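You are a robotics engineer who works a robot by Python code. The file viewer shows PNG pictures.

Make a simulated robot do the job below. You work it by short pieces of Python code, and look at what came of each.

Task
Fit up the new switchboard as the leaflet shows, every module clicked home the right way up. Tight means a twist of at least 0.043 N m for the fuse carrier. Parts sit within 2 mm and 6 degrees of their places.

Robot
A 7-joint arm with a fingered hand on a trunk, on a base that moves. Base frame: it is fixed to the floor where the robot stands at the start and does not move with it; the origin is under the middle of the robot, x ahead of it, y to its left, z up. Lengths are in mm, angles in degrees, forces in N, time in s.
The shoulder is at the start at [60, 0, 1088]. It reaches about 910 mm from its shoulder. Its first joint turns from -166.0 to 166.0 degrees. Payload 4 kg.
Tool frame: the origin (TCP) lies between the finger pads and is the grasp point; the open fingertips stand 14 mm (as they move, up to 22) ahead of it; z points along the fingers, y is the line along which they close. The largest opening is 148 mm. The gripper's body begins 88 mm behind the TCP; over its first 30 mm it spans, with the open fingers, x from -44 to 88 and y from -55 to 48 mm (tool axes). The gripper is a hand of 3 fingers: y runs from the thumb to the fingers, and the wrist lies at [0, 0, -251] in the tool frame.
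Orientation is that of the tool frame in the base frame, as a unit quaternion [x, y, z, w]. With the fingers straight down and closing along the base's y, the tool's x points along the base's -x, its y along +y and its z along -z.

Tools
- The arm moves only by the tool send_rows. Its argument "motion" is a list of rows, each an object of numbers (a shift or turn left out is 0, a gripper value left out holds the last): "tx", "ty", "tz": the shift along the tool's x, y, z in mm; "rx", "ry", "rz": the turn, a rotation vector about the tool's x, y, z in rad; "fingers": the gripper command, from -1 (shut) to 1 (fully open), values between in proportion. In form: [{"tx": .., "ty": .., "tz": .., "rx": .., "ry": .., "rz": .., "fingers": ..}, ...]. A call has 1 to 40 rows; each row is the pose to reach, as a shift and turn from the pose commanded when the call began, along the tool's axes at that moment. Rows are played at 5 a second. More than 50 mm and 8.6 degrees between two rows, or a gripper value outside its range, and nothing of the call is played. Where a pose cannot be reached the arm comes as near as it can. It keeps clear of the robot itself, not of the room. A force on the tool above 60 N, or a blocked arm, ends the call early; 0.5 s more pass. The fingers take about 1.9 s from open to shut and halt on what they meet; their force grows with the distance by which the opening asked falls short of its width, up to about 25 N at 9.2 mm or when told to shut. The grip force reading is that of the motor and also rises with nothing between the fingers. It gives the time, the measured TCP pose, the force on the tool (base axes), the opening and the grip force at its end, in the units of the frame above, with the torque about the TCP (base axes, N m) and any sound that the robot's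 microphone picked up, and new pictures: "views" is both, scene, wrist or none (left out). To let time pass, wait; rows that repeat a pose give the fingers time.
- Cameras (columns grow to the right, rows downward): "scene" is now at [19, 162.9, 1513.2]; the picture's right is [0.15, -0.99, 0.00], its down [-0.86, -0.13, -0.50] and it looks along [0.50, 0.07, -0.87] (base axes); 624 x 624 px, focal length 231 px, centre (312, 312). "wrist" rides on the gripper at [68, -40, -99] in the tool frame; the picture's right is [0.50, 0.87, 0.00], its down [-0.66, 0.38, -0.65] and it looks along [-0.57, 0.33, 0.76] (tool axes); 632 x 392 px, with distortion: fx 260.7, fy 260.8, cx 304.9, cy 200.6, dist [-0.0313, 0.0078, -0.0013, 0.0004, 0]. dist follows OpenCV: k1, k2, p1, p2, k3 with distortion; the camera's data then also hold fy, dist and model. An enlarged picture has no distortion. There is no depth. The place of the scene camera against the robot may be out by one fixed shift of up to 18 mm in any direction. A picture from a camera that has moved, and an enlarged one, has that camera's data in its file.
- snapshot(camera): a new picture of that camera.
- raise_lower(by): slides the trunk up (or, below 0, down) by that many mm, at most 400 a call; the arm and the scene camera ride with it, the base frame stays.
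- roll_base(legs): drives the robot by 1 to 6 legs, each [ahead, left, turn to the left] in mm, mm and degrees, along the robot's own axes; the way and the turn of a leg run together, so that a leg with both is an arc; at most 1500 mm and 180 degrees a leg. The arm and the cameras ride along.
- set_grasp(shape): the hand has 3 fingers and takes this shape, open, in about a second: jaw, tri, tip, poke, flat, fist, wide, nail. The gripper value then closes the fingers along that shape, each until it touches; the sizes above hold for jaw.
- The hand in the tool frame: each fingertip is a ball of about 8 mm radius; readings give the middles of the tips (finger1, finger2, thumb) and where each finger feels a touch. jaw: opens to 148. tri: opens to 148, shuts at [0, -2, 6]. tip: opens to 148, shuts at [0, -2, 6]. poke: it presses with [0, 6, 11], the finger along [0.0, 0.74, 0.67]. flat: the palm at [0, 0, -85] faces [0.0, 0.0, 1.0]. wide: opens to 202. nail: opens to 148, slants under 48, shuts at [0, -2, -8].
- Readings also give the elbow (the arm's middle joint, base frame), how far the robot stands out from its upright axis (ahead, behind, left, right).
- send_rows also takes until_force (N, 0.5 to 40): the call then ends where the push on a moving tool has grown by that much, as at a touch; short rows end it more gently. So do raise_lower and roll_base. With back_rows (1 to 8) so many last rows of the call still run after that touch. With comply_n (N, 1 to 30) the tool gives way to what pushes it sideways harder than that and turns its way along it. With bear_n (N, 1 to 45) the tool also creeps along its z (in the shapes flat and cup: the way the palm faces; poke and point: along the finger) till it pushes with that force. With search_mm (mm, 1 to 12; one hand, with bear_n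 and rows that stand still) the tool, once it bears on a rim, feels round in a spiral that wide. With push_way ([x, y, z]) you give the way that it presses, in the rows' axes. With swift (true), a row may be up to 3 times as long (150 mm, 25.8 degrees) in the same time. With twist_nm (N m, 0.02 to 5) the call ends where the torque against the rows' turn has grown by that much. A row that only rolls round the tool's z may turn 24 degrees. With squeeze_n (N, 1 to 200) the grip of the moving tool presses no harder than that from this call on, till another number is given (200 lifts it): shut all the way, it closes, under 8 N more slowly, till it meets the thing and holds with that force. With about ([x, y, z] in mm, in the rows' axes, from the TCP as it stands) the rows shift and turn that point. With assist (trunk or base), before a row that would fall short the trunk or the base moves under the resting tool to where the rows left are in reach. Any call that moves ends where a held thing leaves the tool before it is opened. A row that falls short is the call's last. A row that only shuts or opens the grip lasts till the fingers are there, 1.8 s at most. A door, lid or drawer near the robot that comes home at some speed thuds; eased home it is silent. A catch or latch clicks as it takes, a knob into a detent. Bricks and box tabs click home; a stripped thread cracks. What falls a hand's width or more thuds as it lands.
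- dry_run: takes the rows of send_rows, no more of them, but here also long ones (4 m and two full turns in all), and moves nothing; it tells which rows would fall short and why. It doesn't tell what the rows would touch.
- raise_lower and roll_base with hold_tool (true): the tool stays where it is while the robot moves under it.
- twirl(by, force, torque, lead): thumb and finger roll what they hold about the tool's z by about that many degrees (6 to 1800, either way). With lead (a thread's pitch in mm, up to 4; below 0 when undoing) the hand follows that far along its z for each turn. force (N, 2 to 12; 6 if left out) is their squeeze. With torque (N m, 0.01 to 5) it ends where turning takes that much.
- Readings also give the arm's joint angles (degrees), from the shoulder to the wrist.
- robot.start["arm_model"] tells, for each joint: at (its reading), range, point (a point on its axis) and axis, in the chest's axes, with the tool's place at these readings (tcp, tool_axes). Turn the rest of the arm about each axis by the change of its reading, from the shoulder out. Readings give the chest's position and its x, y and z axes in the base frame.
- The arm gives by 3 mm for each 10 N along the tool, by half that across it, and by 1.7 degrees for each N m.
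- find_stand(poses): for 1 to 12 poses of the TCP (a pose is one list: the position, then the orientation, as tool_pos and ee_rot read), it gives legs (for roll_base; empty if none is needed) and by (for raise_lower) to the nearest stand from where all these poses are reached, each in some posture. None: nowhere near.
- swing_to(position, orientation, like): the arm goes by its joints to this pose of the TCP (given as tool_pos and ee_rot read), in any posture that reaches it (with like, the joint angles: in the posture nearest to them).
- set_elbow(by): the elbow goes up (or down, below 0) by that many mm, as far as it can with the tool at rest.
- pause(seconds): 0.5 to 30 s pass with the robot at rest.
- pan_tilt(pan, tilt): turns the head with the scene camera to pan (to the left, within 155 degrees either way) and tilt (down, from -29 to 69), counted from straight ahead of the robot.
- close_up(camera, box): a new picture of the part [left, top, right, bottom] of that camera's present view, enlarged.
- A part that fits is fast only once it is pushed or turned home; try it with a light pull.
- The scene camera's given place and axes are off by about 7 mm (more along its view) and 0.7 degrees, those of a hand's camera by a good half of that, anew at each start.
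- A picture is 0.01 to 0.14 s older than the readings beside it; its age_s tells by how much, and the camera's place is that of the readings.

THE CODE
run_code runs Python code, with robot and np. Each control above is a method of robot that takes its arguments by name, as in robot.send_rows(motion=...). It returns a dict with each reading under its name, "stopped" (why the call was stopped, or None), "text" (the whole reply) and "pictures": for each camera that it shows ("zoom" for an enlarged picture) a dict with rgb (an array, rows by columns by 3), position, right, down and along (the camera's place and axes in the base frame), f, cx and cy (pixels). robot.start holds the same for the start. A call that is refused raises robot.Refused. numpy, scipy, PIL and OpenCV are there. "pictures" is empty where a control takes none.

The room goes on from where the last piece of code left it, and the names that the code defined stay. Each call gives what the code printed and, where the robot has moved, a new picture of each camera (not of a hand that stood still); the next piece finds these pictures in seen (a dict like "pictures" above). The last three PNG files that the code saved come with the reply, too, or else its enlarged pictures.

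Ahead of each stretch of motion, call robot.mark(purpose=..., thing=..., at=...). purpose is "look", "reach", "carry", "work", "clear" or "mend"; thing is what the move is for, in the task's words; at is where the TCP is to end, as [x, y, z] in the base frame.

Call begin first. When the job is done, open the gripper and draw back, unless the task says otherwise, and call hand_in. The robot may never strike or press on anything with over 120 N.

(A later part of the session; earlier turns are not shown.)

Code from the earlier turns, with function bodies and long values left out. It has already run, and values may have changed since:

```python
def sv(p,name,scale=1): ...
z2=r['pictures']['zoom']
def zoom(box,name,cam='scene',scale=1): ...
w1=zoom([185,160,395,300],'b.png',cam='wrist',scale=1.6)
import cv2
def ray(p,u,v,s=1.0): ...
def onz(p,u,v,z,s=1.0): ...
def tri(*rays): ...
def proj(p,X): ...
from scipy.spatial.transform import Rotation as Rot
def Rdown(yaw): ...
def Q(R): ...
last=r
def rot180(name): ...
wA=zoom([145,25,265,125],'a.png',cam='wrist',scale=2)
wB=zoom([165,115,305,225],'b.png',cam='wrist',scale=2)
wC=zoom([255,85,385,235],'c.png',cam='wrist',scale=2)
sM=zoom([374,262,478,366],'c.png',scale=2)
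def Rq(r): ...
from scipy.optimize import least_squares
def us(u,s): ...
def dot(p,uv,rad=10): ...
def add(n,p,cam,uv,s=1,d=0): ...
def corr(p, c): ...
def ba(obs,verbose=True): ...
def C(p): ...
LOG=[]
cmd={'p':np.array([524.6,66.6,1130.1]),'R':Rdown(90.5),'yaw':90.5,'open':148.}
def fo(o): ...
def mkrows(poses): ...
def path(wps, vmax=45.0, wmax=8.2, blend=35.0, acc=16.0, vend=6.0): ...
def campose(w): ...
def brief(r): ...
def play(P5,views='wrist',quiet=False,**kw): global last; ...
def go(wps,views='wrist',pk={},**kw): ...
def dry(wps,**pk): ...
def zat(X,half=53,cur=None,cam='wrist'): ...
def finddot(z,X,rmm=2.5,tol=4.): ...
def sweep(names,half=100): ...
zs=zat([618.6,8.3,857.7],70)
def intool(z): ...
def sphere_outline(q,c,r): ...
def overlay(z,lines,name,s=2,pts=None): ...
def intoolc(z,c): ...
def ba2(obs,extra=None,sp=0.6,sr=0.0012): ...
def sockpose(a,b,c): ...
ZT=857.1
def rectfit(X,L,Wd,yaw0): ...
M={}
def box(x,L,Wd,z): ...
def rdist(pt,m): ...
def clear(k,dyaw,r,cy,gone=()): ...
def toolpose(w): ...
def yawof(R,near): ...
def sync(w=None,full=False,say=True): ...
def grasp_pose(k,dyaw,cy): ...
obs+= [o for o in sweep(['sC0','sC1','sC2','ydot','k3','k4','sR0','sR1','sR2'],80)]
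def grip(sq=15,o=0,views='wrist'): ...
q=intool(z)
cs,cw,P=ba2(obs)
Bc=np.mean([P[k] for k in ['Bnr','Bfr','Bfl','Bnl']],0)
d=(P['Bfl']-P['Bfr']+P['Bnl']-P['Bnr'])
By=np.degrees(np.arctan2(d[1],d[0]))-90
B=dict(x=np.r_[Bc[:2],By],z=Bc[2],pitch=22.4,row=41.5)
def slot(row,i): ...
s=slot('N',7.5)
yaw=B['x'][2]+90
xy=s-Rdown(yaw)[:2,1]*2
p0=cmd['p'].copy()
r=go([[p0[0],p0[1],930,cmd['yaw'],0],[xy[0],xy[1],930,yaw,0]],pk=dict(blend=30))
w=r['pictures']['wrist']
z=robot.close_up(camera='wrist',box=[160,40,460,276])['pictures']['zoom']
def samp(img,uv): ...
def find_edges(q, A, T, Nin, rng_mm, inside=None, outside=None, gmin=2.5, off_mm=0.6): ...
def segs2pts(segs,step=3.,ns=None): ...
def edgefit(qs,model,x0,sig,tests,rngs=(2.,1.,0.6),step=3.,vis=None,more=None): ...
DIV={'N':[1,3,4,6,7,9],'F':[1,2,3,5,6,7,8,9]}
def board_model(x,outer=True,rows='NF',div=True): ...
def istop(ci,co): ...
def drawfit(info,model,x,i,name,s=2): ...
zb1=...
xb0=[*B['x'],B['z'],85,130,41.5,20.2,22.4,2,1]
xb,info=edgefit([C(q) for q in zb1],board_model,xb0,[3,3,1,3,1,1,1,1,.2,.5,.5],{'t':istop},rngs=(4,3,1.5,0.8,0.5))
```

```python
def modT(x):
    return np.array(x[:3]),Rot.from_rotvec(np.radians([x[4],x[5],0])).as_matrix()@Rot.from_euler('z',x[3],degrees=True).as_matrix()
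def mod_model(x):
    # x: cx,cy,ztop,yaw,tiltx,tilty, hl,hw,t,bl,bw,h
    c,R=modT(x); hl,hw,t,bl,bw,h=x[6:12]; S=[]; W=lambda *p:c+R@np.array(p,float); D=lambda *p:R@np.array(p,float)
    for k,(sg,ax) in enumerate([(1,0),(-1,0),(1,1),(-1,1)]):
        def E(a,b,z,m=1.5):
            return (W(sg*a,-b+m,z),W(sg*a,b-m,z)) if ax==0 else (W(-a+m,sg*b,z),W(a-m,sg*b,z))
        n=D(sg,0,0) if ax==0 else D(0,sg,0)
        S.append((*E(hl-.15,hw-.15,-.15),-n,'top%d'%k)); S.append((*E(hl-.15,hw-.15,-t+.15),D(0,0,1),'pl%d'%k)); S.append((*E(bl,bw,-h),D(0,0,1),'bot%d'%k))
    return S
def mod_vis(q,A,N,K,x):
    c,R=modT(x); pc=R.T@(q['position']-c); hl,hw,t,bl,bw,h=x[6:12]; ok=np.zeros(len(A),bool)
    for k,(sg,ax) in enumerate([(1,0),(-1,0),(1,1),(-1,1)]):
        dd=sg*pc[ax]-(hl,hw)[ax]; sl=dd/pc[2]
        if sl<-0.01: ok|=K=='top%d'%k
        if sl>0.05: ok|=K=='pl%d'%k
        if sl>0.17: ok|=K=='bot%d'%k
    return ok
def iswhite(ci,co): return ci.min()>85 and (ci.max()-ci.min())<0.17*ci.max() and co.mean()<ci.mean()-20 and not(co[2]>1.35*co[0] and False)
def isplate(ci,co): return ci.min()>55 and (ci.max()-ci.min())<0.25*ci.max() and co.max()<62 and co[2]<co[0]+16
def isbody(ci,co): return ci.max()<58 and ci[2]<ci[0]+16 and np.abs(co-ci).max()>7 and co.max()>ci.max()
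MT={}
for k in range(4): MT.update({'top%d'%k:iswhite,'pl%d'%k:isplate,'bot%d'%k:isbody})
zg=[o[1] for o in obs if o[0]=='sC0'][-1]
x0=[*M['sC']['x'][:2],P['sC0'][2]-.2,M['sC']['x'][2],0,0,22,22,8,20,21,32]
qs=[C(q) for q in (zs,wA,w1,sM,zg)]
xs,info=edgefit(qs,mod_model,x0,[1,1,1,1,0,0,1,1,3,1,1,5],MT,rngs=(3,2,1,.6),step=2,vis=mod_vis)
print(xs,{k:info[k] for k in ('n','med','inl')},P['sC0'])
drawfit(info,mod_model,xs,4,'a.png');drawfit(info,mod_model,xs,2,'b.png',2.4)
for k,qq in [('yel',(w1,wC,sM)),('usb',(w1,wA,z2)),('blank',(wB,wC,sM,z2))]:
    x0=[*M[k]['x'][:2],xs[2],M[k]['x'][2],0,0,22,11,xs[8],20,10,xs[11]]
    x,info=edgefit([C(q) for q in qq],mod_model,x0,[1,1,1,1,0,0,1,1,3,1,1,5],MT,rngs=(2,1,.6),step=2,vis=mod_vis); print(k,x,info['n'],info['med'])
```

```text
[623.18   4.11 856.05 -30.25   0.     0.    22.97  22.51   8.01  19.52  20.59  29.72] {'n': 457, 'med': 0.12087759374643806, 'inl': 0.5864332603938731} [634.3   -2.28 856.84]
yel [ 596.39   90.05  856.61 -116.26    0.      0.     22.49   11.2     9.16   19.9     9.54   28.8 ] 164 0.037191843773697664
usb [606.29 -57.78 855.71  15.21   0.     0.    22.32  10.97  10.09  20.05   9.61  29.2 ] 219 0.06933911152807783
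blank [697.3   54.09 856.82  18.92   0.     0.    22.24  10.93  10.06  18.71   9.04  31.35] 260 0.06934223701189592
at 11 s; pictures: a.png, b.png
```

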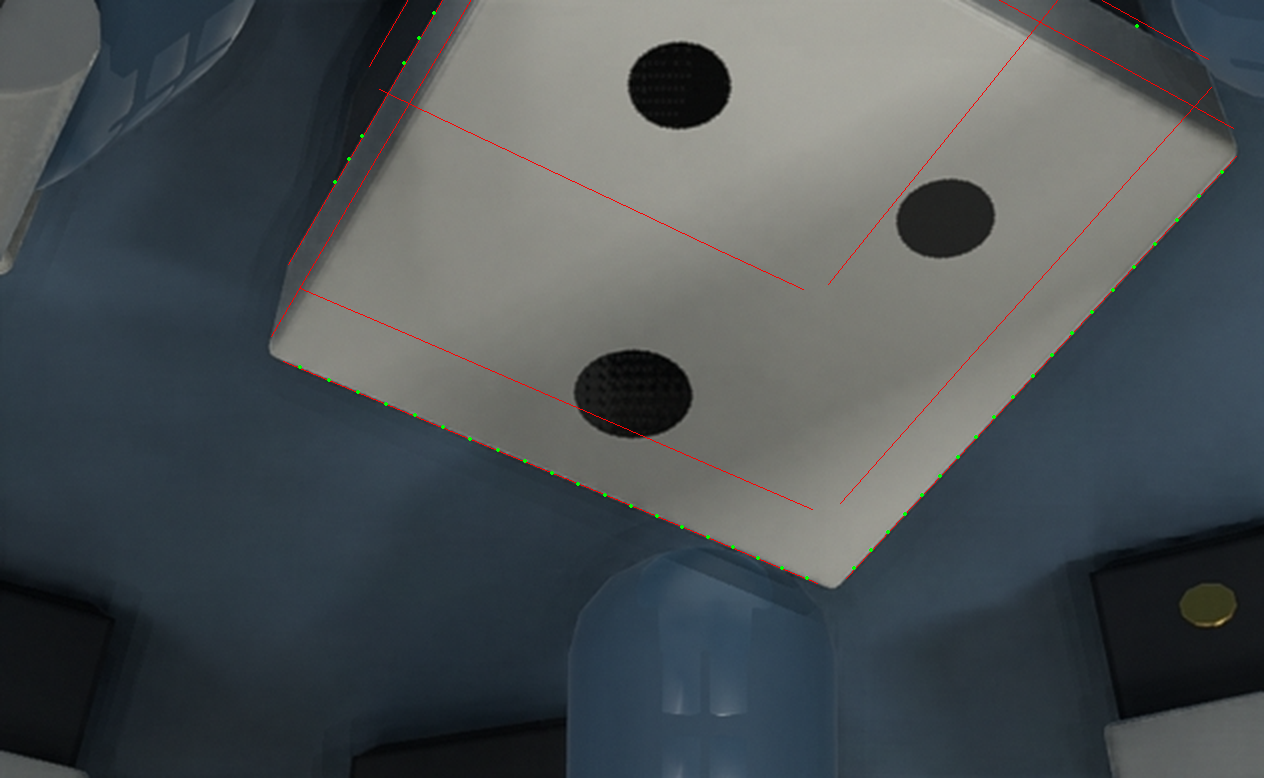

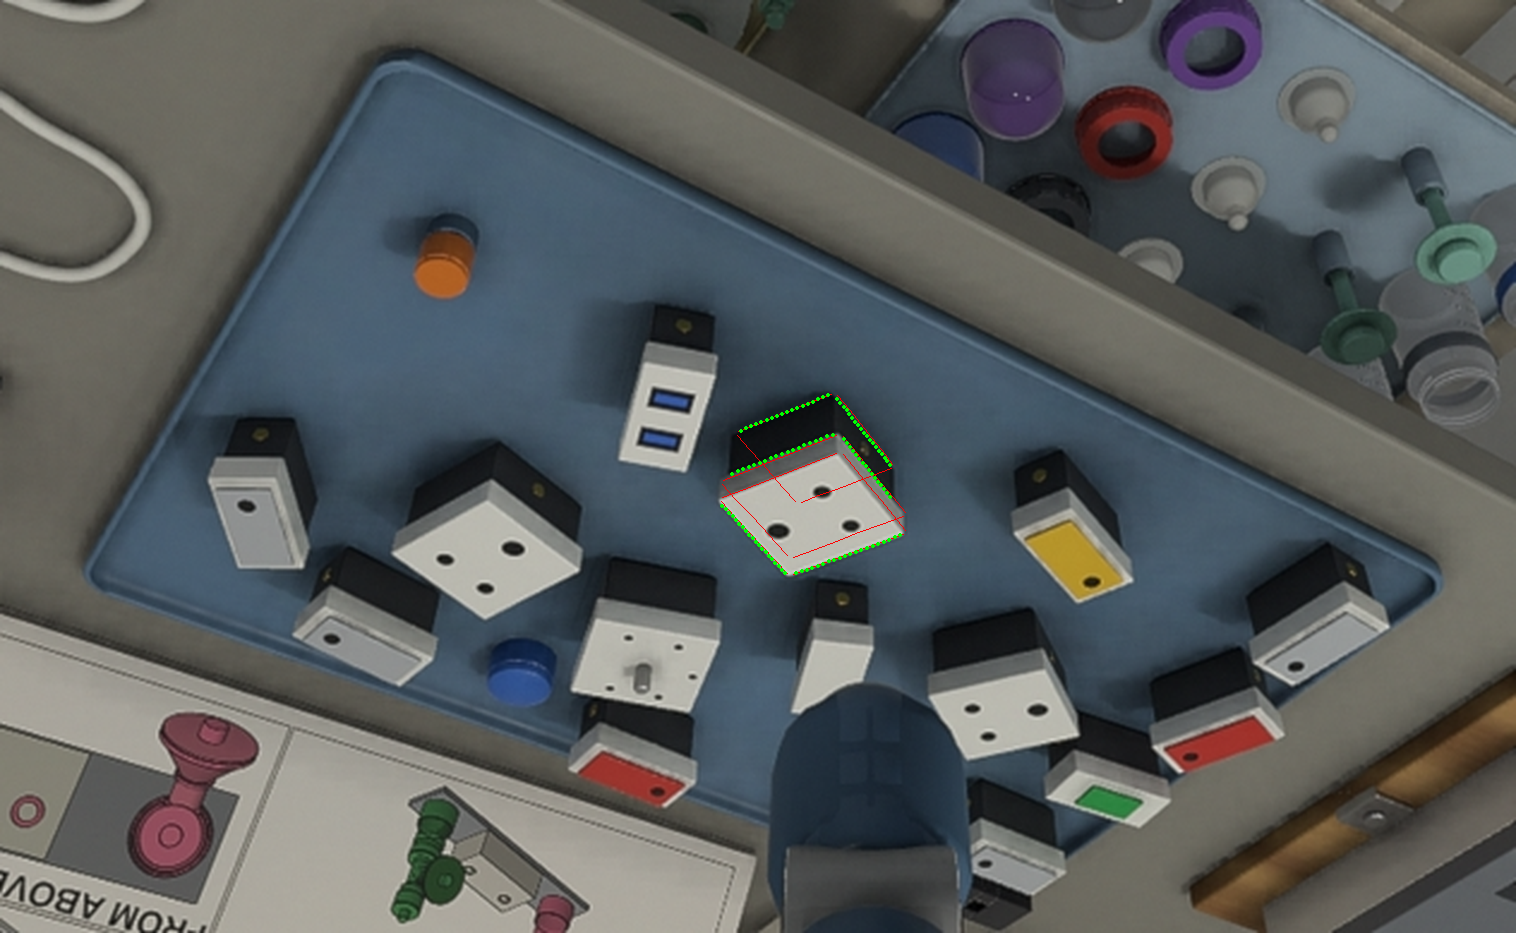

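```python
def aligncam(p):
    q=C(p); ob=[o for o in obs if o[0] in('sC0','sC1','sC2') and np.allclose(o[1]['position'],p['position'])]
    def f(d): return np.r_[np.concatenate([(proj(dict(C(o[1]),position=q['position']+d),P[o[0]])[0]-o[3])/o[1]['f']*np.linalg.norm(P[o[0]]-q['position'])/0.03 for o in ob]),d/0.5]
    d=least_squares(f,np.zeros(3)).x; print(d); return dict(q,position=q['position']+d)
qs=[aligncam(q) for q in (zs,wA,w1,sM,zg,z2)]
x0=[*M['sC']['x'][:2],P['sC0'][2]-.1,M['sC']['x'][2],0,0,22.4,22.2,9,20,21,29]
xs,info=edgefit(qs,mod_model,x0,[1,1,0,1,0,0,1,1,3,1,1,5],MT,rngs=(1.5,1,.6),step=2,vis=mod_vis)
print(xs,{k:info[k] for k in ('n','med','inl')})
c,R=modT(xs); print([R.T@(P['sC%d'%i]-c) for i in range(3)])
zh=robot.close_up(camera='wrist',box=[215,95,410,240])['pictures']['zoom']; sv(zh,'a.png',2)
```

```text
[ 0.29 -0.49 -0.05]
[ 0.19 -0.13 -0.23]
[-0.1   0.81 -0.25]
[ 0.16  0.03 -0.51]
[-0.15  0.15  0.13]
[ 0.45 -0.23 -0.09]
[623.2    4.15 856.74 -30.28   0.     0.    22.29  22.28  10.01  19.53  20.68  29.98] {'n': 566, 'med': 0.04203391890463389, 'inl': 0.9982332155477032}
[array([12.83,  0.05,  0.1 ]), array([-9.29,  9.47,  0.08]), array([-9.33, -9.5 ,  0.13])]
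at 11 s; pictures: a.png
```

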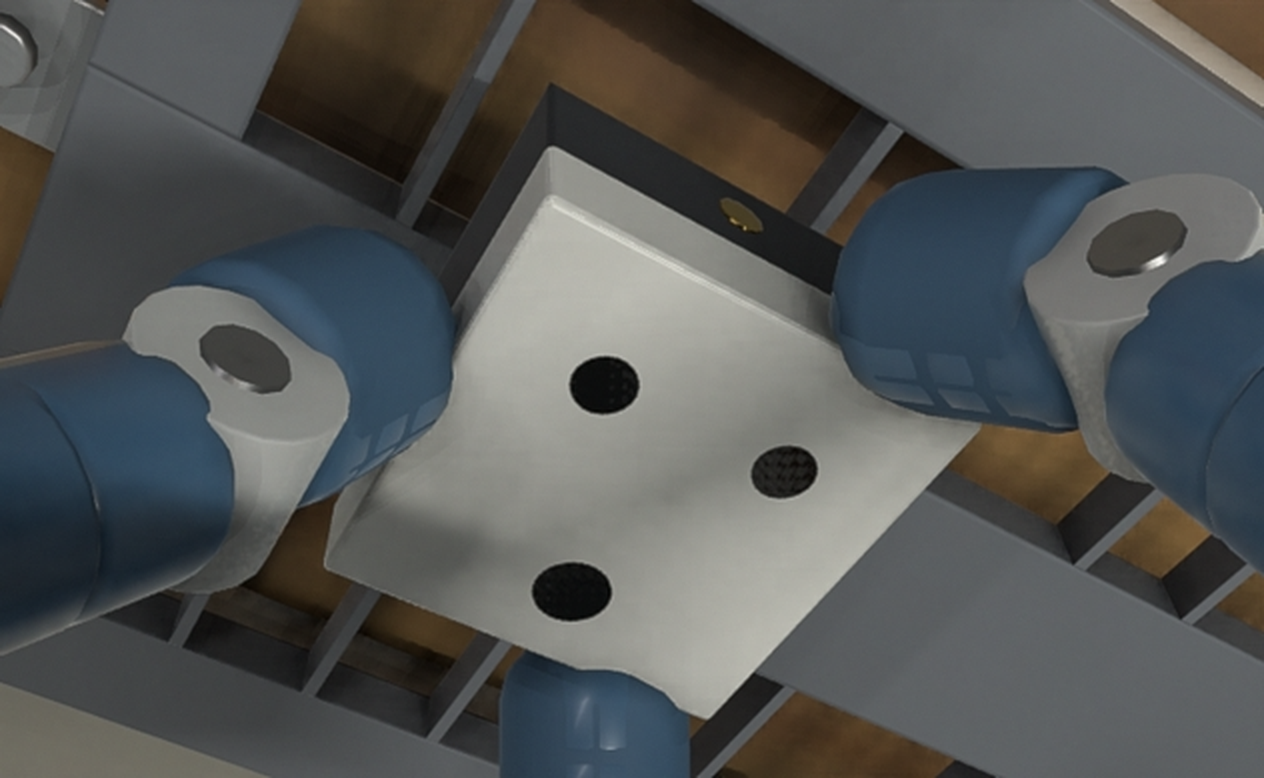

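```python
D2=[22.29,22.28,10,19.53,20.68,30]; D1=[22.29,11.04,10,19.53,9.44,30]
HOL=np.array([[12.83,0,.1],[-9.31,9.49,.1],[-9.31,-9.49,.1]])
BD=[85,130,42,20.44,22.49,2.26,1.1]
def Xc(X,q): return X
def fingermask(q,A,tips,tp,tR):
    # True where A is not hidden by / near a finger (rough capsules)
    ok=np.ones(len(A),bool); o=q['position']; d=A-o; L=np.linalg.norm(d,axis=1); d=d/L[:,None]
    for t in tips:
        t=np.array(t); rad=np.r_[t[:2],0]/np.linalg.norm(t[:2]); kn=rad*62+[0,0,-52]
        for s_ in np.linspace(0,1,10):
            c=tp+tR@(t+(kn-t)*s_); pr=d@(c-o); dist=np.linalg.norm(np.cross(d,c-o),axis=1)
            ok&=~((dist<(9.5 if s_==0 else 13))&(pr<L+4))
    return ok
def fitheld(z,x0,dims,dots=None,rmm=2.4,tests=None,sig=(2,2,2,3,2,2),rngs=(2,1.2,.7,.5),tips=None):
    q=C(z); tp,tR=toolpose(z); found=[]
    x0=np.r_[x0,dims]
    if dots is not None:
        c,R=modT(x0)
        for h in dots:
            d=finddot(z,c+R@h,rmm,4.5)
            if d is not None: found.append((h,d))
        if found:
            e=np.mean([onz(q,*d,(c+R@h)[2])-(c+R@h) for h,d in found],0); x0[:2]+=e[:2]
    def more(x):
        c,R=modT(x); return np.concatenate([(proj(q,c+R@h)[0]-d)*np.linalg.norm(c-q['position'])/q['f']/0.04 for h,d in found]) if found else []
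    vis=lambda q,A,N,K,x: mod_vis(q,A,N,K,x)&(fingermask(q,A,tips,tp,tR) if tips is not None else True)
    x,info=edgefit([q],mod_model,x0,list(sig)+[0]*6,tests or MT,rngs=rngs,step=1.5,vis=vis,more=more); info['dots']=len(found)
    return x,info
def fitboard(zs_,x0=None,rngs=(2,1,.6)):
    x0=np.r_[B['x'],B['z'],BD] if x0 is None else x0
    x,info=edgefit([C(q) for q in zs_],board_model,x0,[2,2,.5,2]+[0]*7,{'t':istop},rngs=rngs,step=4); return x,info
B.update(x=xb[:3].copy(),z=xb[3],pitch=22.49,row=42.)
xb,info=fitboard(zb1); print(xb[:4],info['n'],info['med']); B.update(x=xb[:3].copy(),z=xb[3])
tp,tR=toolpose(zh); c0=tp+tR@[0,2,1.6]
xh,info=fitheld(zh,[*c0,cmd['yaw']-90,0,0],D2,HOL,tips=last['fingertips']); print(xh[:6],info['n'],info['med'],info['dots'])
c,R=modT(xh); print('in tool',tR.T@(c-tp),'bottom',c+R@[0,0,-30],'slot',slot('N',7.5),'tool yaw',yawof(tR,cmd['yaw']),np.degrees(Rot.from_matrix(tR@Rdown(yawof(tR,90)).T).as_rotvec()))
drawfit(info,mod_model,xh,0,'a.png')
```

```text
[698.53 457.63  -2.78 872.07] 391 0.04444937517761863
[658.49 392.79 930.04  -2.89  -1.29  -0.01] 93 0.010488808722046526 3
in tool [-1.33  4.02  1.73] bottom [658.5  392.11 900.05] slot [653.31 392.28] tool yaw 87.111197642523 [ 0.03  0.12 -0.  ]
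at 11 s; pictures: a.png
```

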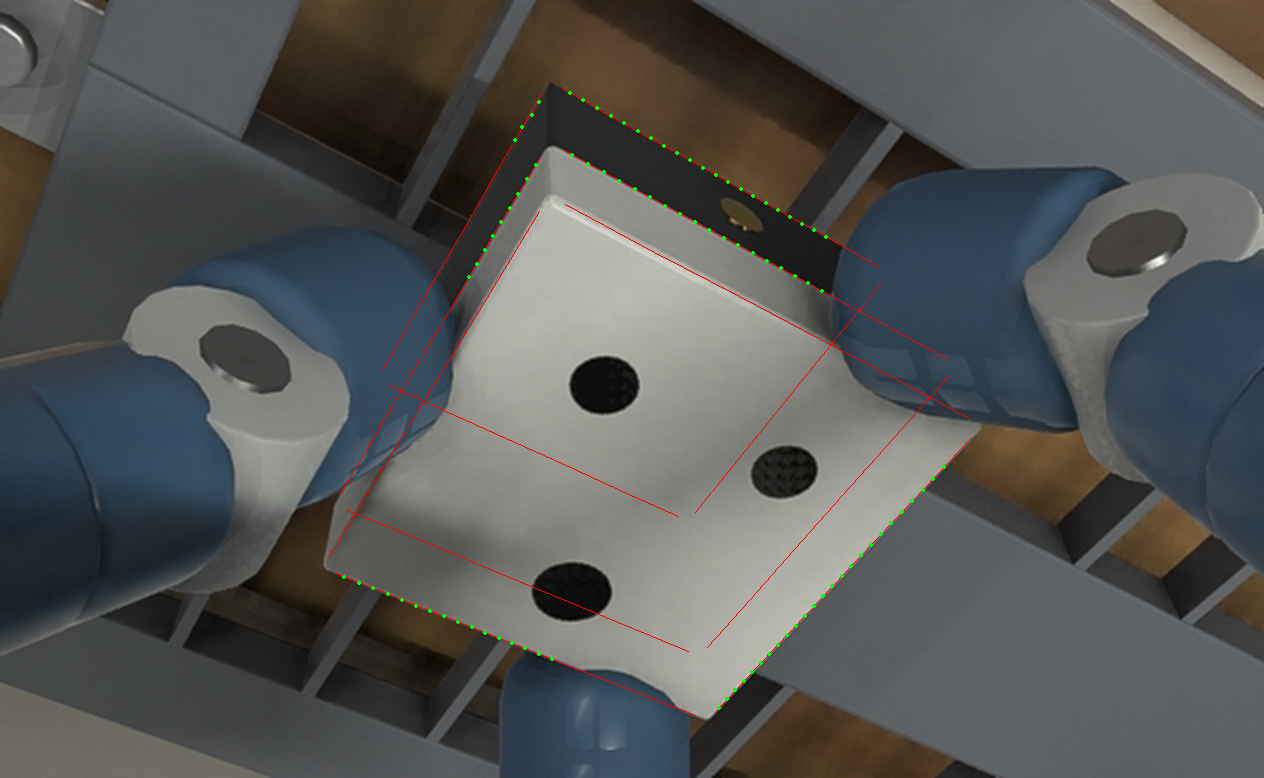

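```python
sync(zh)
def aim(xh,tgt_xy,tgt_yaw,zbot,href=-25):
    c,R=modT(xh); pt=c+R@[0,0,href]; dy=(tgt_yaw-xh[3]+180)%360-180
    Rz=Rot.from_euler('z',dy,degrees=True).as_matrix(); off=Rz@(pt-cmd['p'])
    return np.array([tgt_xy[0]-off[0],tgt_xy[1]-off[1],zbot+30+href-off[2],cmd['yaw']+dy])
t=aim(xh,slot('N',7.5),B['x'][2],B['z']+3)
robot.mark(purpose='carry',thing='socket module',at=[t[0],t[1],t[2]-18])
r=go([[t[0],t[1],t[2]+6,t[3],0],[*t,0]],pk=dict(vmax=20,acc=6,vend=3))
def boardzooms(): return [robot.close_up(camera='wrist',box=b)['pictures']['zoom'] for b in ([130,0,330,130],[300,0,510,130],[290,170,500,300],[150,170,360,300])]
zb=boardzooms(); zh=robot.close_up(camera='wrist',box=[215,95,410,240])['pictures']['zoom']
xb,info=fitboard(zb); print(xb[:4],info['n'],info['med'])
tp,tR=toolpose(zh); print(tp,cmd['p']); c0=tp+tR@[-1.33,4.02,1.73]
xh,info=fitheld(zh,[*c0,cmd['yaw']-90,-1.3,0],D2,HOL,tips=last['fingertips']); print(xh[:6],info['n'],info['med'],info['dots'])
B.update(x=xb[:3].copy(),z=xb[3])
c,R=modT(xh); print('in tool',tR.T@(c-tp),'bottom',c+R@[0,0,-30],'slot',slot('N',7.5))
drawfit(info,mod_model,xh,0,'a.png')
```

```text
sync: true [656.96 388.84 931.77] d [ 4.29 -0.85  1.77] dyaw -0.04 tilt [0.03 0.12]
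t=11.8 | tool_pos=[649.5, 388.7, 904.4] | contact_force=[0.1, -1.2, 0.1] | moment=[0.02, 0.01, -0.01] | grip_width=43.4 | finger_force=14.6 | fingertips=[[28.3, 13.9, 6.1], [-26.4, 14.4, 5.0], [0.0, -24.8, 4.8]] | joint angles=[-24.5, 24.7, -2.1, 115.2, 1.5, 40.2, -65.0]
   >> None ['touch: [[21.8, 13.9, 6.8], [-22.5, 14.2, 5.1], [0.2, -18.5, 5.3]]', "joints allow a turn about the tool's z of: [290.0, -160.0]"]
[698.54 456.67  -2.9  870.1 ] 283 0.051291488306827115
[649.77 388.34 903.15] [651.78 388.89 906.8 ]
[650.52 392.05 903.21  -3.72  -4.18  -0.13] 81 0.051311109802959394 3
in tool [-0.56  3.74 -0.05] bottom [650.59 389.86 873.29] slot [653.18 391.41]
at 12 s; pictures: scene, wrist, a.png
```

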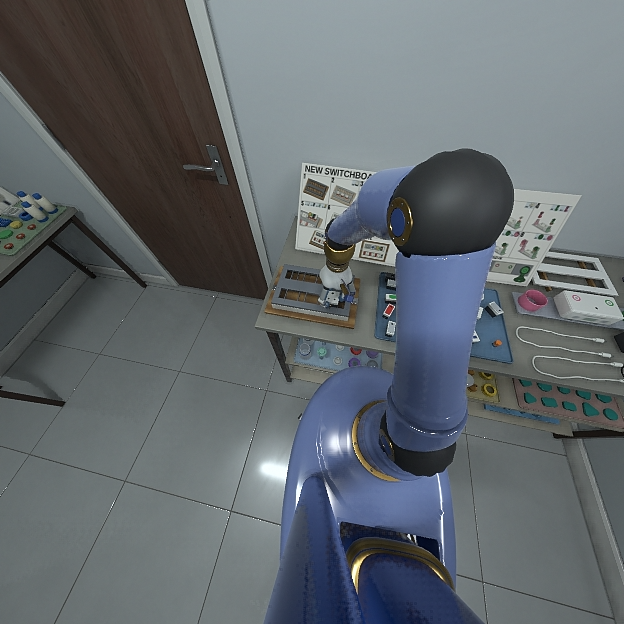

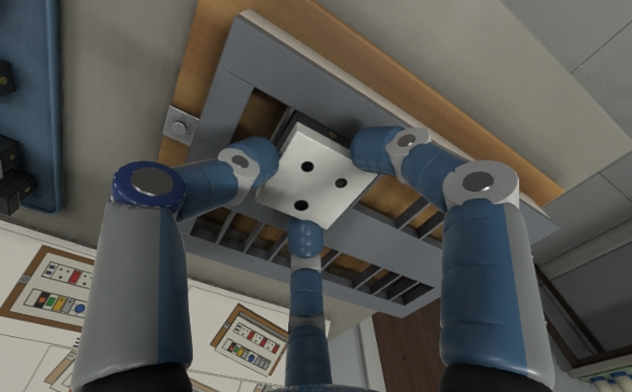

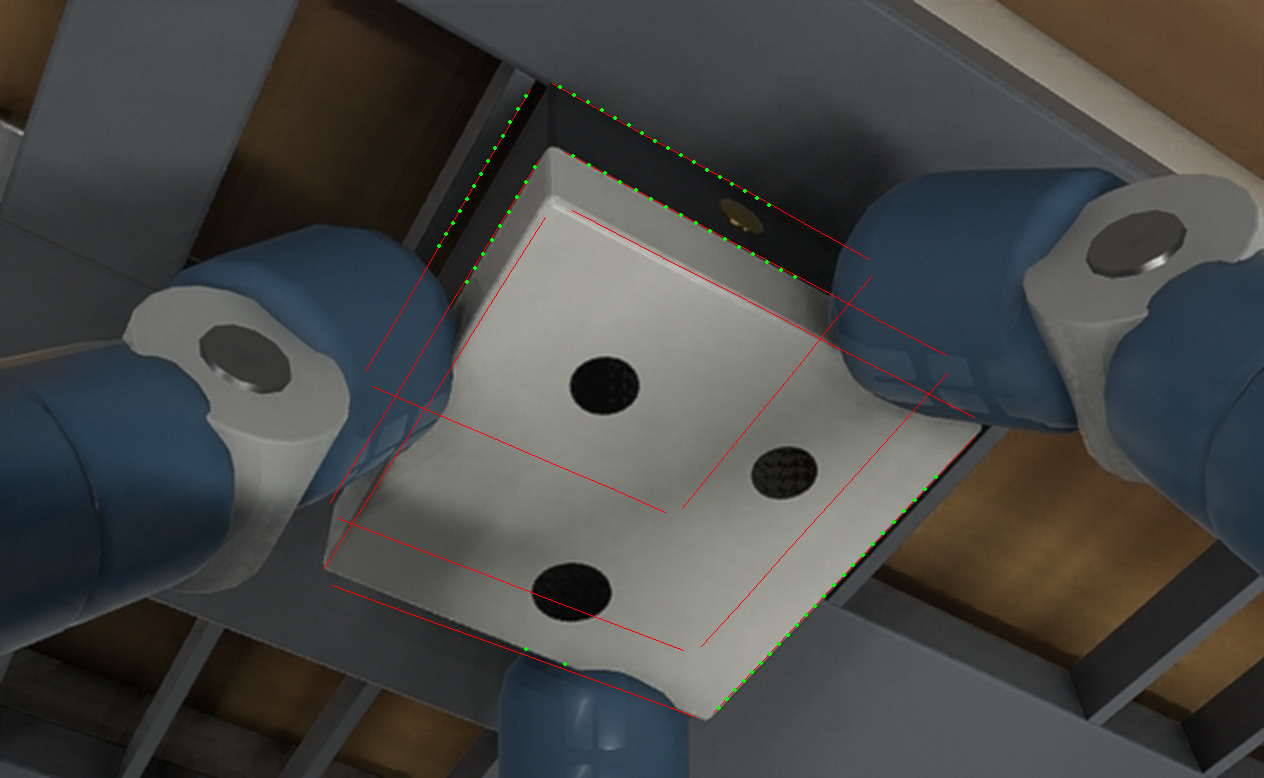

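```python
xh,info=fitheld(zh,[*c0,cmd['yaw']-90,-1.3,0],D2,HOL,tips=last['fingertips'],sig=(1,1,1,1,.5,.5),rngs=(.5,.4)); print(xh[:6],info['n'],info['med'],info['dots'])
c,R=modT(xh); print('in tool',tR.T@(c-tp),'bottom',c+R@[0,0,-30],'slot',slot('N',7.5))
sync(zh)
t=aim(xh,slot('N',7.5),B['x'][2],B['z']+1.5); print(t,cmd['p'])
zend=t[2]-1.5-16
P5=[[t[0],t[1],t[2]+1,t[3],0],[*t,0]]+[[t[0],t[1],zz,t[3],0] for zz in np.linspace(t[2]-2,zend,5)]
r=play(P5,until_force=6)
def look():
    global zh,xb
    zb=boardzooms(); zh=robot.close_up(camera='wrist',box=[215,95,410,240])['pictures']['zoom']
    xb,info=fitboard(zb,rngs=(3,2,1,.6)); print('board',xb[:4],info['n'],round(info['med'],3)); B.update(x=xb[:3].copy(),z=xb[3])
    tp,tR=toolpose(zh); print('tool-board',tp-[*xb[:2],xb[3]]); return tp,tR
print('want',cmd['p']-[*B['x'][:2],B['z']])
tp,tR=look(); c0=tp+tR@[-1.33,4.02,1.73]
xh,info=fitheld(zh,[*c0,cmd['yaw']-90,-1.3,0],D2,HOL,tips=last['fingertips'],sig=(1,1,1,1,.5,.5),rngs=(.5,.4)); print(xh[:6],info['n'],info['med'],info['dots'])
c,R=modT(xh); print('in tool',tR.T@(c-tp),'bottom',c+R@[0,0,-30],'slot',slot('N',7.5),B['z'])
sv(zh,'a.png',2)
```

```text
[651.3  392.29 901.57  -3.1   -1.26   0.07] 76 0.012841249934195586 3
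in tool [-1.32  4.02  1.59] bottom [651.26 391.63 871.58] slot [653.18 391.41]
sync: true [649.77 388.34 903.15] d [-2.01 -0.55 -3.64] dyaw -0.24 tilt [0.18 0.05]
[651.69 388.01 903.18  87.18] [649.77 388.34 903.15]
t=13.7 | tool_pos=[651.9, 387.8, 887.5] | contact_force=[-0.3, -0.9, -0.4] | moment=[0.02, 0.03, -0.01] | grip_width=43.5 | finger_force=13.7 | fingertips=[[27.2, 14.2, 5.9], [-26.4, 14.4, 5.0], [0.0, -24.8, 4.8]] | joint angles=[-24.1, 27.0, -1.8, 115.4, 1.6, 37.8, -65.3]
   >> None ['touch: [[22.5, 13.9, 6.3], [-22.3, 13.5, 4.7], [0.5, -18.5, 4.5]]', "joints allow a turn about the tool's z of: [290.0, -160.0]"]
want [-46.85 -68.66  15.57]
board [697.68 457.86  -2.85 870.05] 241 0.047
tool-board [-46.59 -69.3   16.55]
[652.96 392.52 884.58  -3.18  -0.45  -0.29] 69 0.0418573983203229 3
in tool [-1.67  4.05  2.03] bottom [653.12 392.29 854.58] slot [652.37 392.56] 870.0497731001573
at 14 s; pictures: scene, wrist, a.png
```

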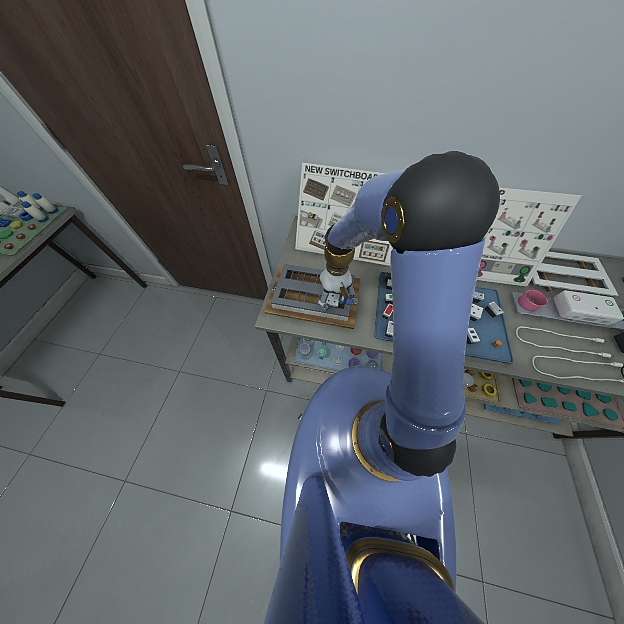

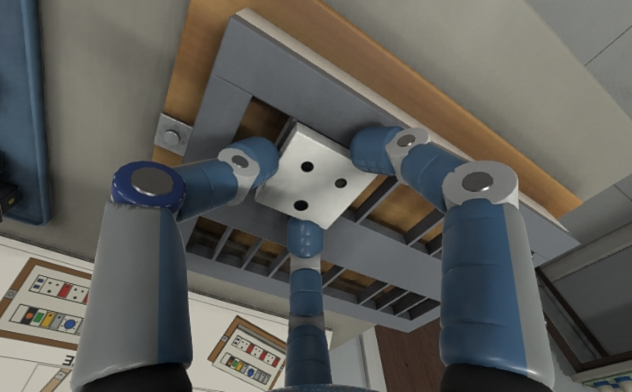

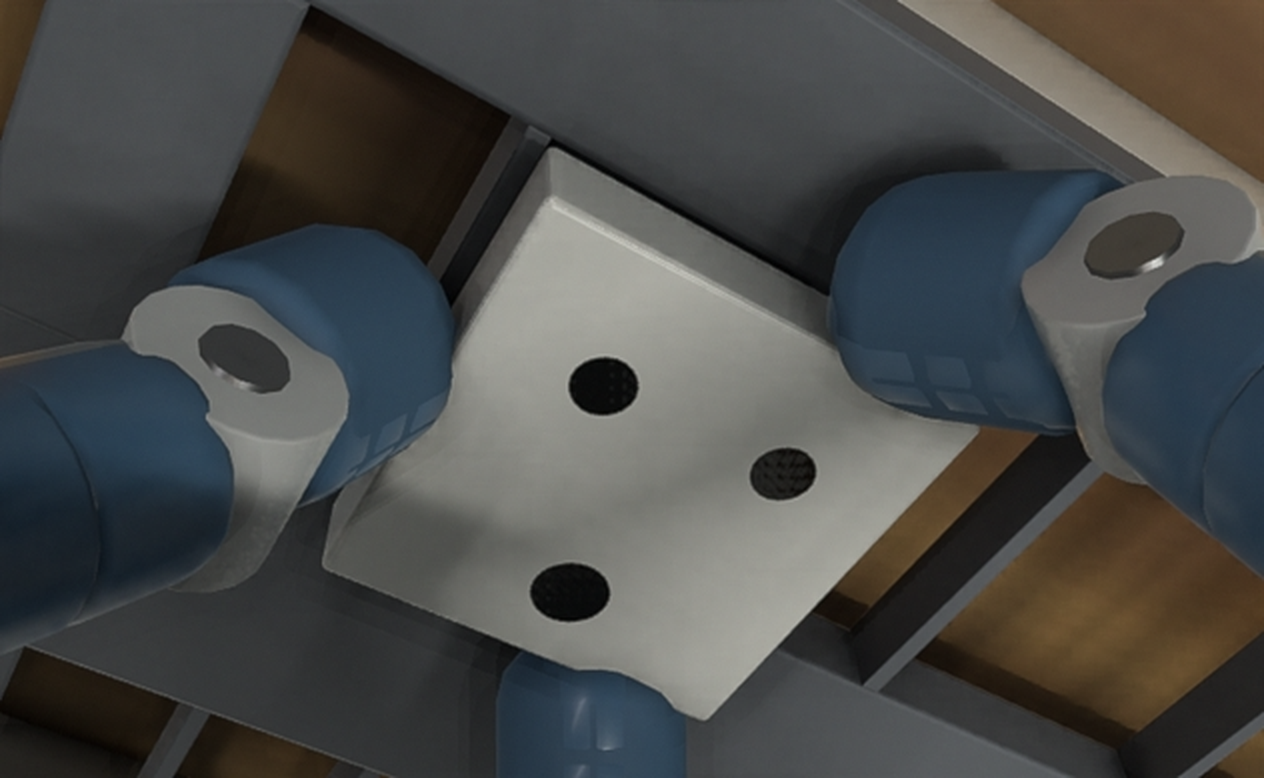

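```python
sync(zh)
s=slot('N',7.5); p=cmd['p'].copy(); y=cmd['yaw']
off=np.array([-1.5,0.8])  # seen tool offset of the fingers' middle
xy=s-(Rdown(y)@[-2,0.9,0])[:2]
robot.mark(purpose='work',thing='socket module',at=[*xy,B['z']+24])
P5=[[*p,y,58],[*p,y,58],[p[0],p[1],p[2]+6,y,58],[(p[0]+xy[0])/2,(p[1]+xy[1])/2,p[2]+14,y,56],[*xy,p[2]+17,y,30],[*xy,p[2]+17,y,0],[*xy,p[2]+17,y,0]]
r=play(P5)
tp,tR=look()
xh,info=fitheld(zh,[*slot('N',7.5),B['z']+12,B['x'][2],0,0],D2,None,tips=last['fingertips'],sig=(1,1,3,1,.5,.5),rngs=(2,1,.5)); print(xh[:6],info['n'],info['med'],'top above frame',xh[2]-B['z'])
drawfit(info,mod_model,xh,0,'a.png')
```

```text
sync: true [651.09 388.55 886.6 ] d [-0.6   0.54  0.92] dyaw -0.13 tilt [0.13 0.07]
t=18.0 | tool_pos=[649.6, 391.7, 904.5] | contact_force=[0.2, -0.2, 0.4] | moment=[-0.01, 0.01, 0.0] | grip_width=0.0 | finger_force=14.1 | fingertips=[[5.8, 4.0, 5.8], [-6.0, 4.0, 5.4], [-0.3, -5.2, 5.2]] | joint angles=[-26.1, 24.9, -3.7, 114.7, 2.6, 40.5, -66.0]
   >> None ['mean force: [0.24, 0.01, 0.25]', "joints allow a turn about the tool's z of: [290.0, -160.0]"]
board [697.63 457.06  -2.78 870.35] 259 0.053
tool-board [-47.66 -65.62  33.77]
[652.38 391.49 882.01  -2.8   -0.15   0.07] 46 0.005356726739667223 top above frame 11.665515443312415
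at 18 s; pictures: scene, wrist, a.png
```

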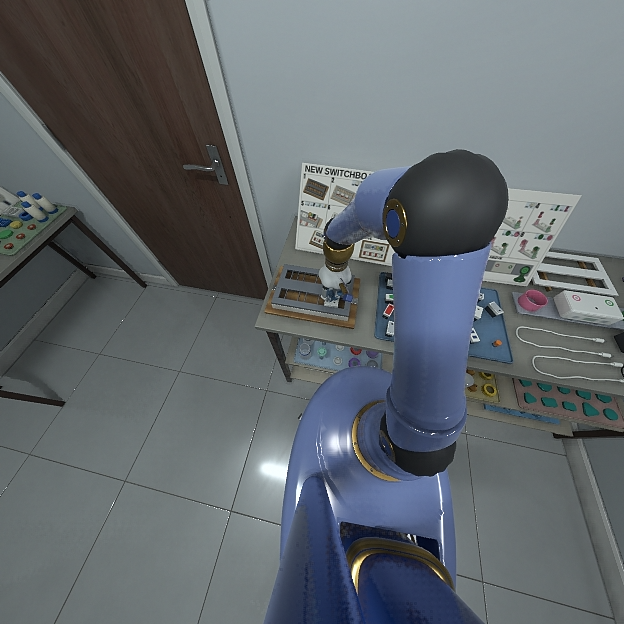

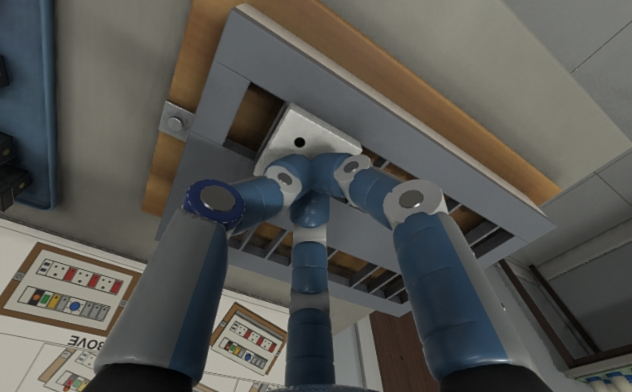

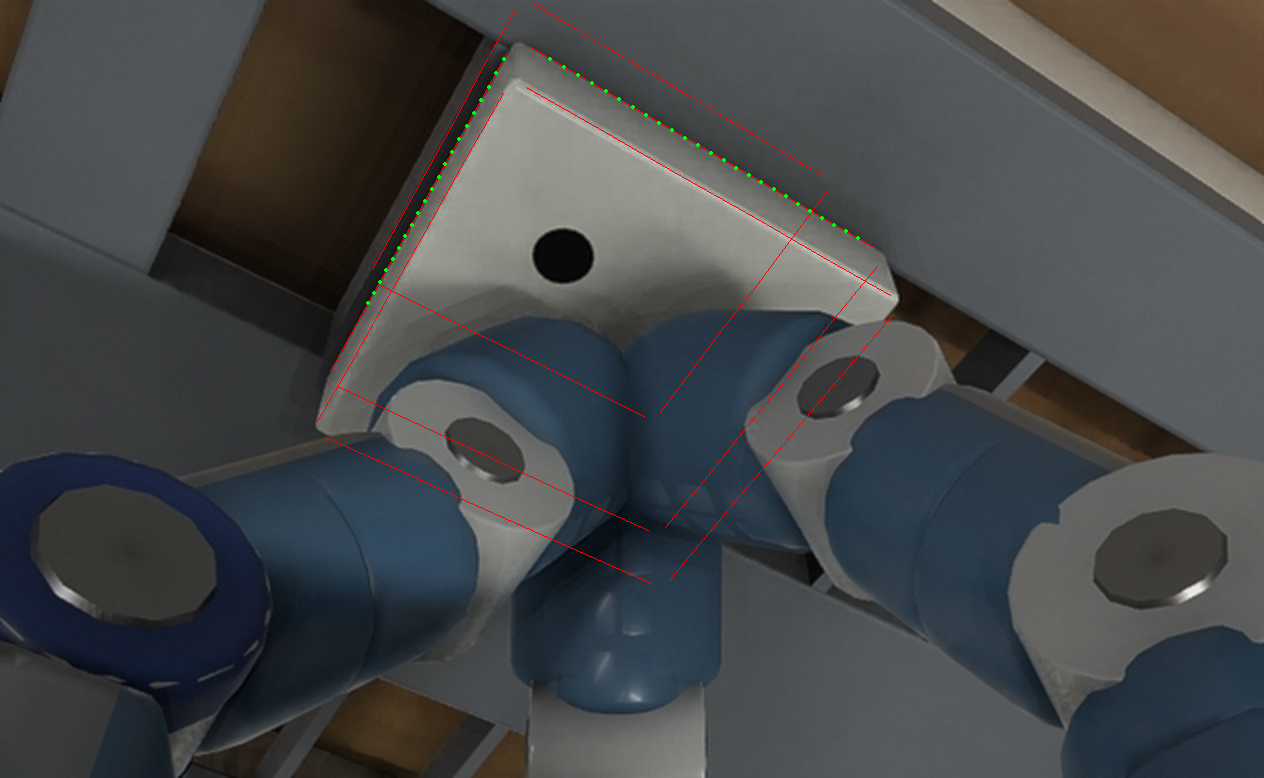

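```python
sync(zh); p=cmd['p'].copy(); y=cmd['yaw']
P5=[[p[0],p[1],p[2]-d,y,0] for d in (4,7,9,11,13,15,17)]
r=play(P5,until_force=16); print(r['text'])
tp,tR=look(); sv(zh,'a.png',2)
```

```text
sync: true [649.97 391.45 904.12] d [-0.36 -0.32  0.52] dyaw 0.44 tilt [0.1  0.04]
t=20.1 | tool_pos=[652.1, 391.5, 896.2] | contact_force=[1.0, 0.4, 1.5] | moment=[0.02, 0.0, 0.03] | grip_width=0.0 | finger_force=13.9 | fingertips=[[6.2, 5.0, 6.0], [-5.6, 5.3, 5.5], [0.7, -3.8, 5.3]] | joint angles=[-25.8, 26.1, -3.4, 114.9, 2.5, 39.1, -66.0]
   >> stopped in row 7: the force on the tool changed by as much as was asked; the commanded pose now lies on the row's line, as far along as the tool got ["joints allow a turn about the tool's z of: [290.0, -160.0]", 'heard: snap', "stopped in row 7: the force on the tool changed by as much as was asked; the commanded pose now lies on the row's line, as far along as the tool got"]
t: 20.1
tool_pos: [652.1, 391.5, 896.2]
ee_rot: [0.023, 1.0, 0.001, -0.001]
contact_force: [1.0, 0.4, 1.5]
moment: [0.02, 0.0, 0.03]
grip_width: 0.0
finger_force: 13.9
shape: jaw
fingertips: [[6.2, 5.0, 6.0], [-5.6, 5.3, 5.5], [0.7, -3.8, 5.3]]
joint angles: [-25.8, 26.1, -3.4, 114.9, 2.5, 39.1, -66.0]
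elbow: [438.3, 304.9, 1375.3]
joints allow a turn about the tool's z of: [290.0, -160.0]
trunk travel left (down, up): [-523.0, 67.0]
robot x, y, heading: [216.0, 223.4, 0.5]
stands out: [495.0, 292.0, 338.0, 271.0]
chest position: [213.4, 226.5, 1087.8]
chest axes: [[1.0, 0.0093, 0.0], [-0.0093, 1.0, -0.0001], [0.0, 0.0001, 1.0]]
head pan, tilt: [8.6, 59.9]
heard: snap
stopped in row 7: the force on the tool changed by as much as was asked; the commanded pose now lies on the row's line, as far along as the tool got
board [698.79 456.83  -2.87 870.02] 242 0.047
tool-board [-46.84 -65.95  24.6 ]
at 20 s; pictures: scene, wrist, a.png
```

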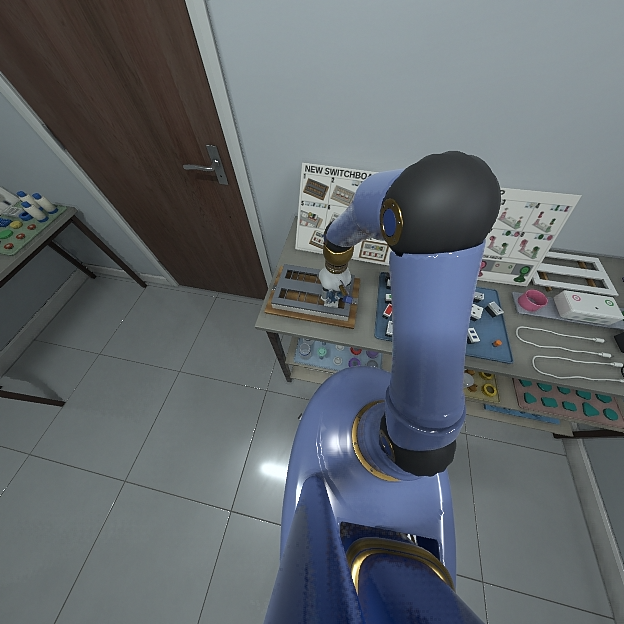

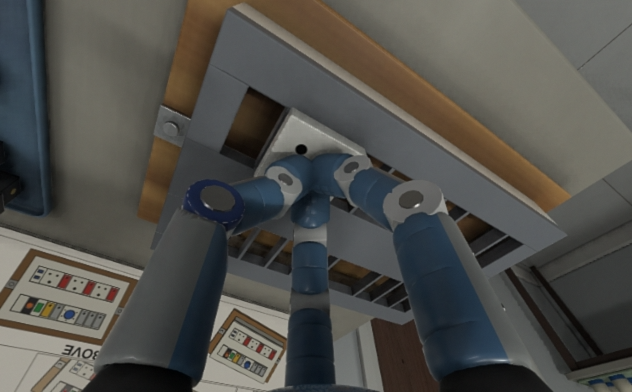

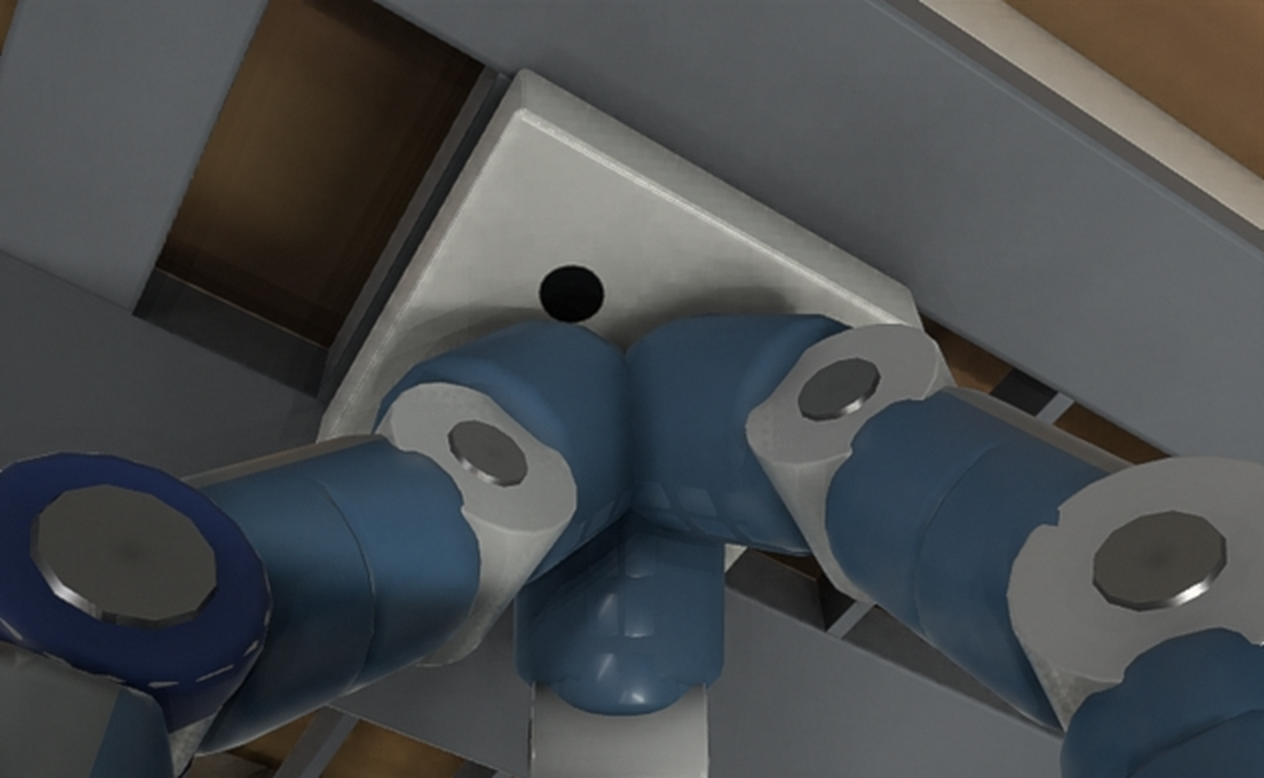

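```python
AM=robot.start['arm_model']
def fk(q):
    p=np.array(AM['tcp'],float); R=np.array(AM['tool_axes']).T
    for i in range(6,-1,-1):
        ax=np.array(AM['axis'][i]); ax=ax/np.linalg.norm(ax); Ri=Rot.from_rotvec(ax*np.radians(q[i]-AM['at'][i])).as_matrix(); o=np.array(AM['point'][i])
        p=o+Ri@(p-o); R=Ri@R
    return p,R
Rch=Rot.from_euler('z',np.degrees(0.0093),degrees=True).as_matrix(); pch=np.array([213.6,226.1,1087.3])
for c_,r_,kw in LOG:
    p,R=fk(r_['joint angles']); p=pch+Rch@p; R=Rch@R; tp_,tR_=toolpose(r_['pictures']['wrist'])
    print('cmd',c_['p'],'fk',p,'read',np.array(r_['tool_pos']),'cam',tp_,'yaw %.2f %.2f %.2f'%(c_['yaw'],yawof(R,c_['yaw']),yawof(tR_,c_['yaw'])),r_['chest position'],r_['pictures']['wrist']['age_s'])
D=np.array([Rq(r_).T@(r_['pictures']['wrist']['position']-np.array(r_['tool_pos'])) for _,r_,_ in LOG]); print(D.mean(0),D.std(0))
```

```text
cmd [618.5   6.  930. ] fk [617.94   7.57 929.31] read [618.1   7.1 929.8] cam [617.22   8.02 929.89] yaw 60.00 60.19 60.23 [213.5, 225.8, 1086.8] 0.034
cmd [621.67   2.91 858.5 ] fk [622.18   1.95 858.68] read [621.9   0.8 860.3] cam [621.84   2.26 858.69] yaw 59.81 59.66 59.70 [213.4, 225.8, 1086.8] 0.049
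cmd [621.67   2.91 858.5 ] fk [622.67   1.82 858.68] read [622.    0.8 859.9] cam [622.06   2.25 858.3 ] yaw 59.81 59.57 59.70 [213.4, 226.3, 1088.2] 0.047
cmd [652.67 389.7  930.  ] fk [656.4  388.78 929.51] read [657.2 388.6 931.2] cam [656.96 388.84 931.77] yaw 87.15 87.03 87.11 [213.5, 226.3, 1088.0] 0.027
cmd [651.78 388.89 906.8 ] fk [649.84 388.86 903.64] read [649.5 388.7 904.4] cam [649.77 388.34 903.15] yaw 87.22 86.98 86.98 [213.3, 226.5, 1088.0] 0.043
cmd [651.69 388.01 885.68] fk [651.11 388.66 886.32] read [651.9 387.8 887.5] cam [651.09 388.55 886.6 ] yaw 87.18 87.06 87.06 [213.3, 226.5, 1088.0] 0.041
cmd [650.33 391.76 903.6 ] fk [651.19 391.7  904.48] read [649.6 391.7 904.5] cam [649.97 391.45 904.12] yaw 87.06 87.30 87.50 [213.4, 226.5, 1087.9] 0.037
cmd [649.97 391.45 887.12] fk [651.86 391.43 894.98] read [652.1 391.5 896.2] cam [651.95 390.88 894.62] yaw 87.50 87.34 87.44 [213.4, 226.5, 1087.8] 0.041
[ 69.09 -38.6  -98.79] [0.53 0.75 0.84]
at 20 s; pictures: none, as the robot has not moved
```

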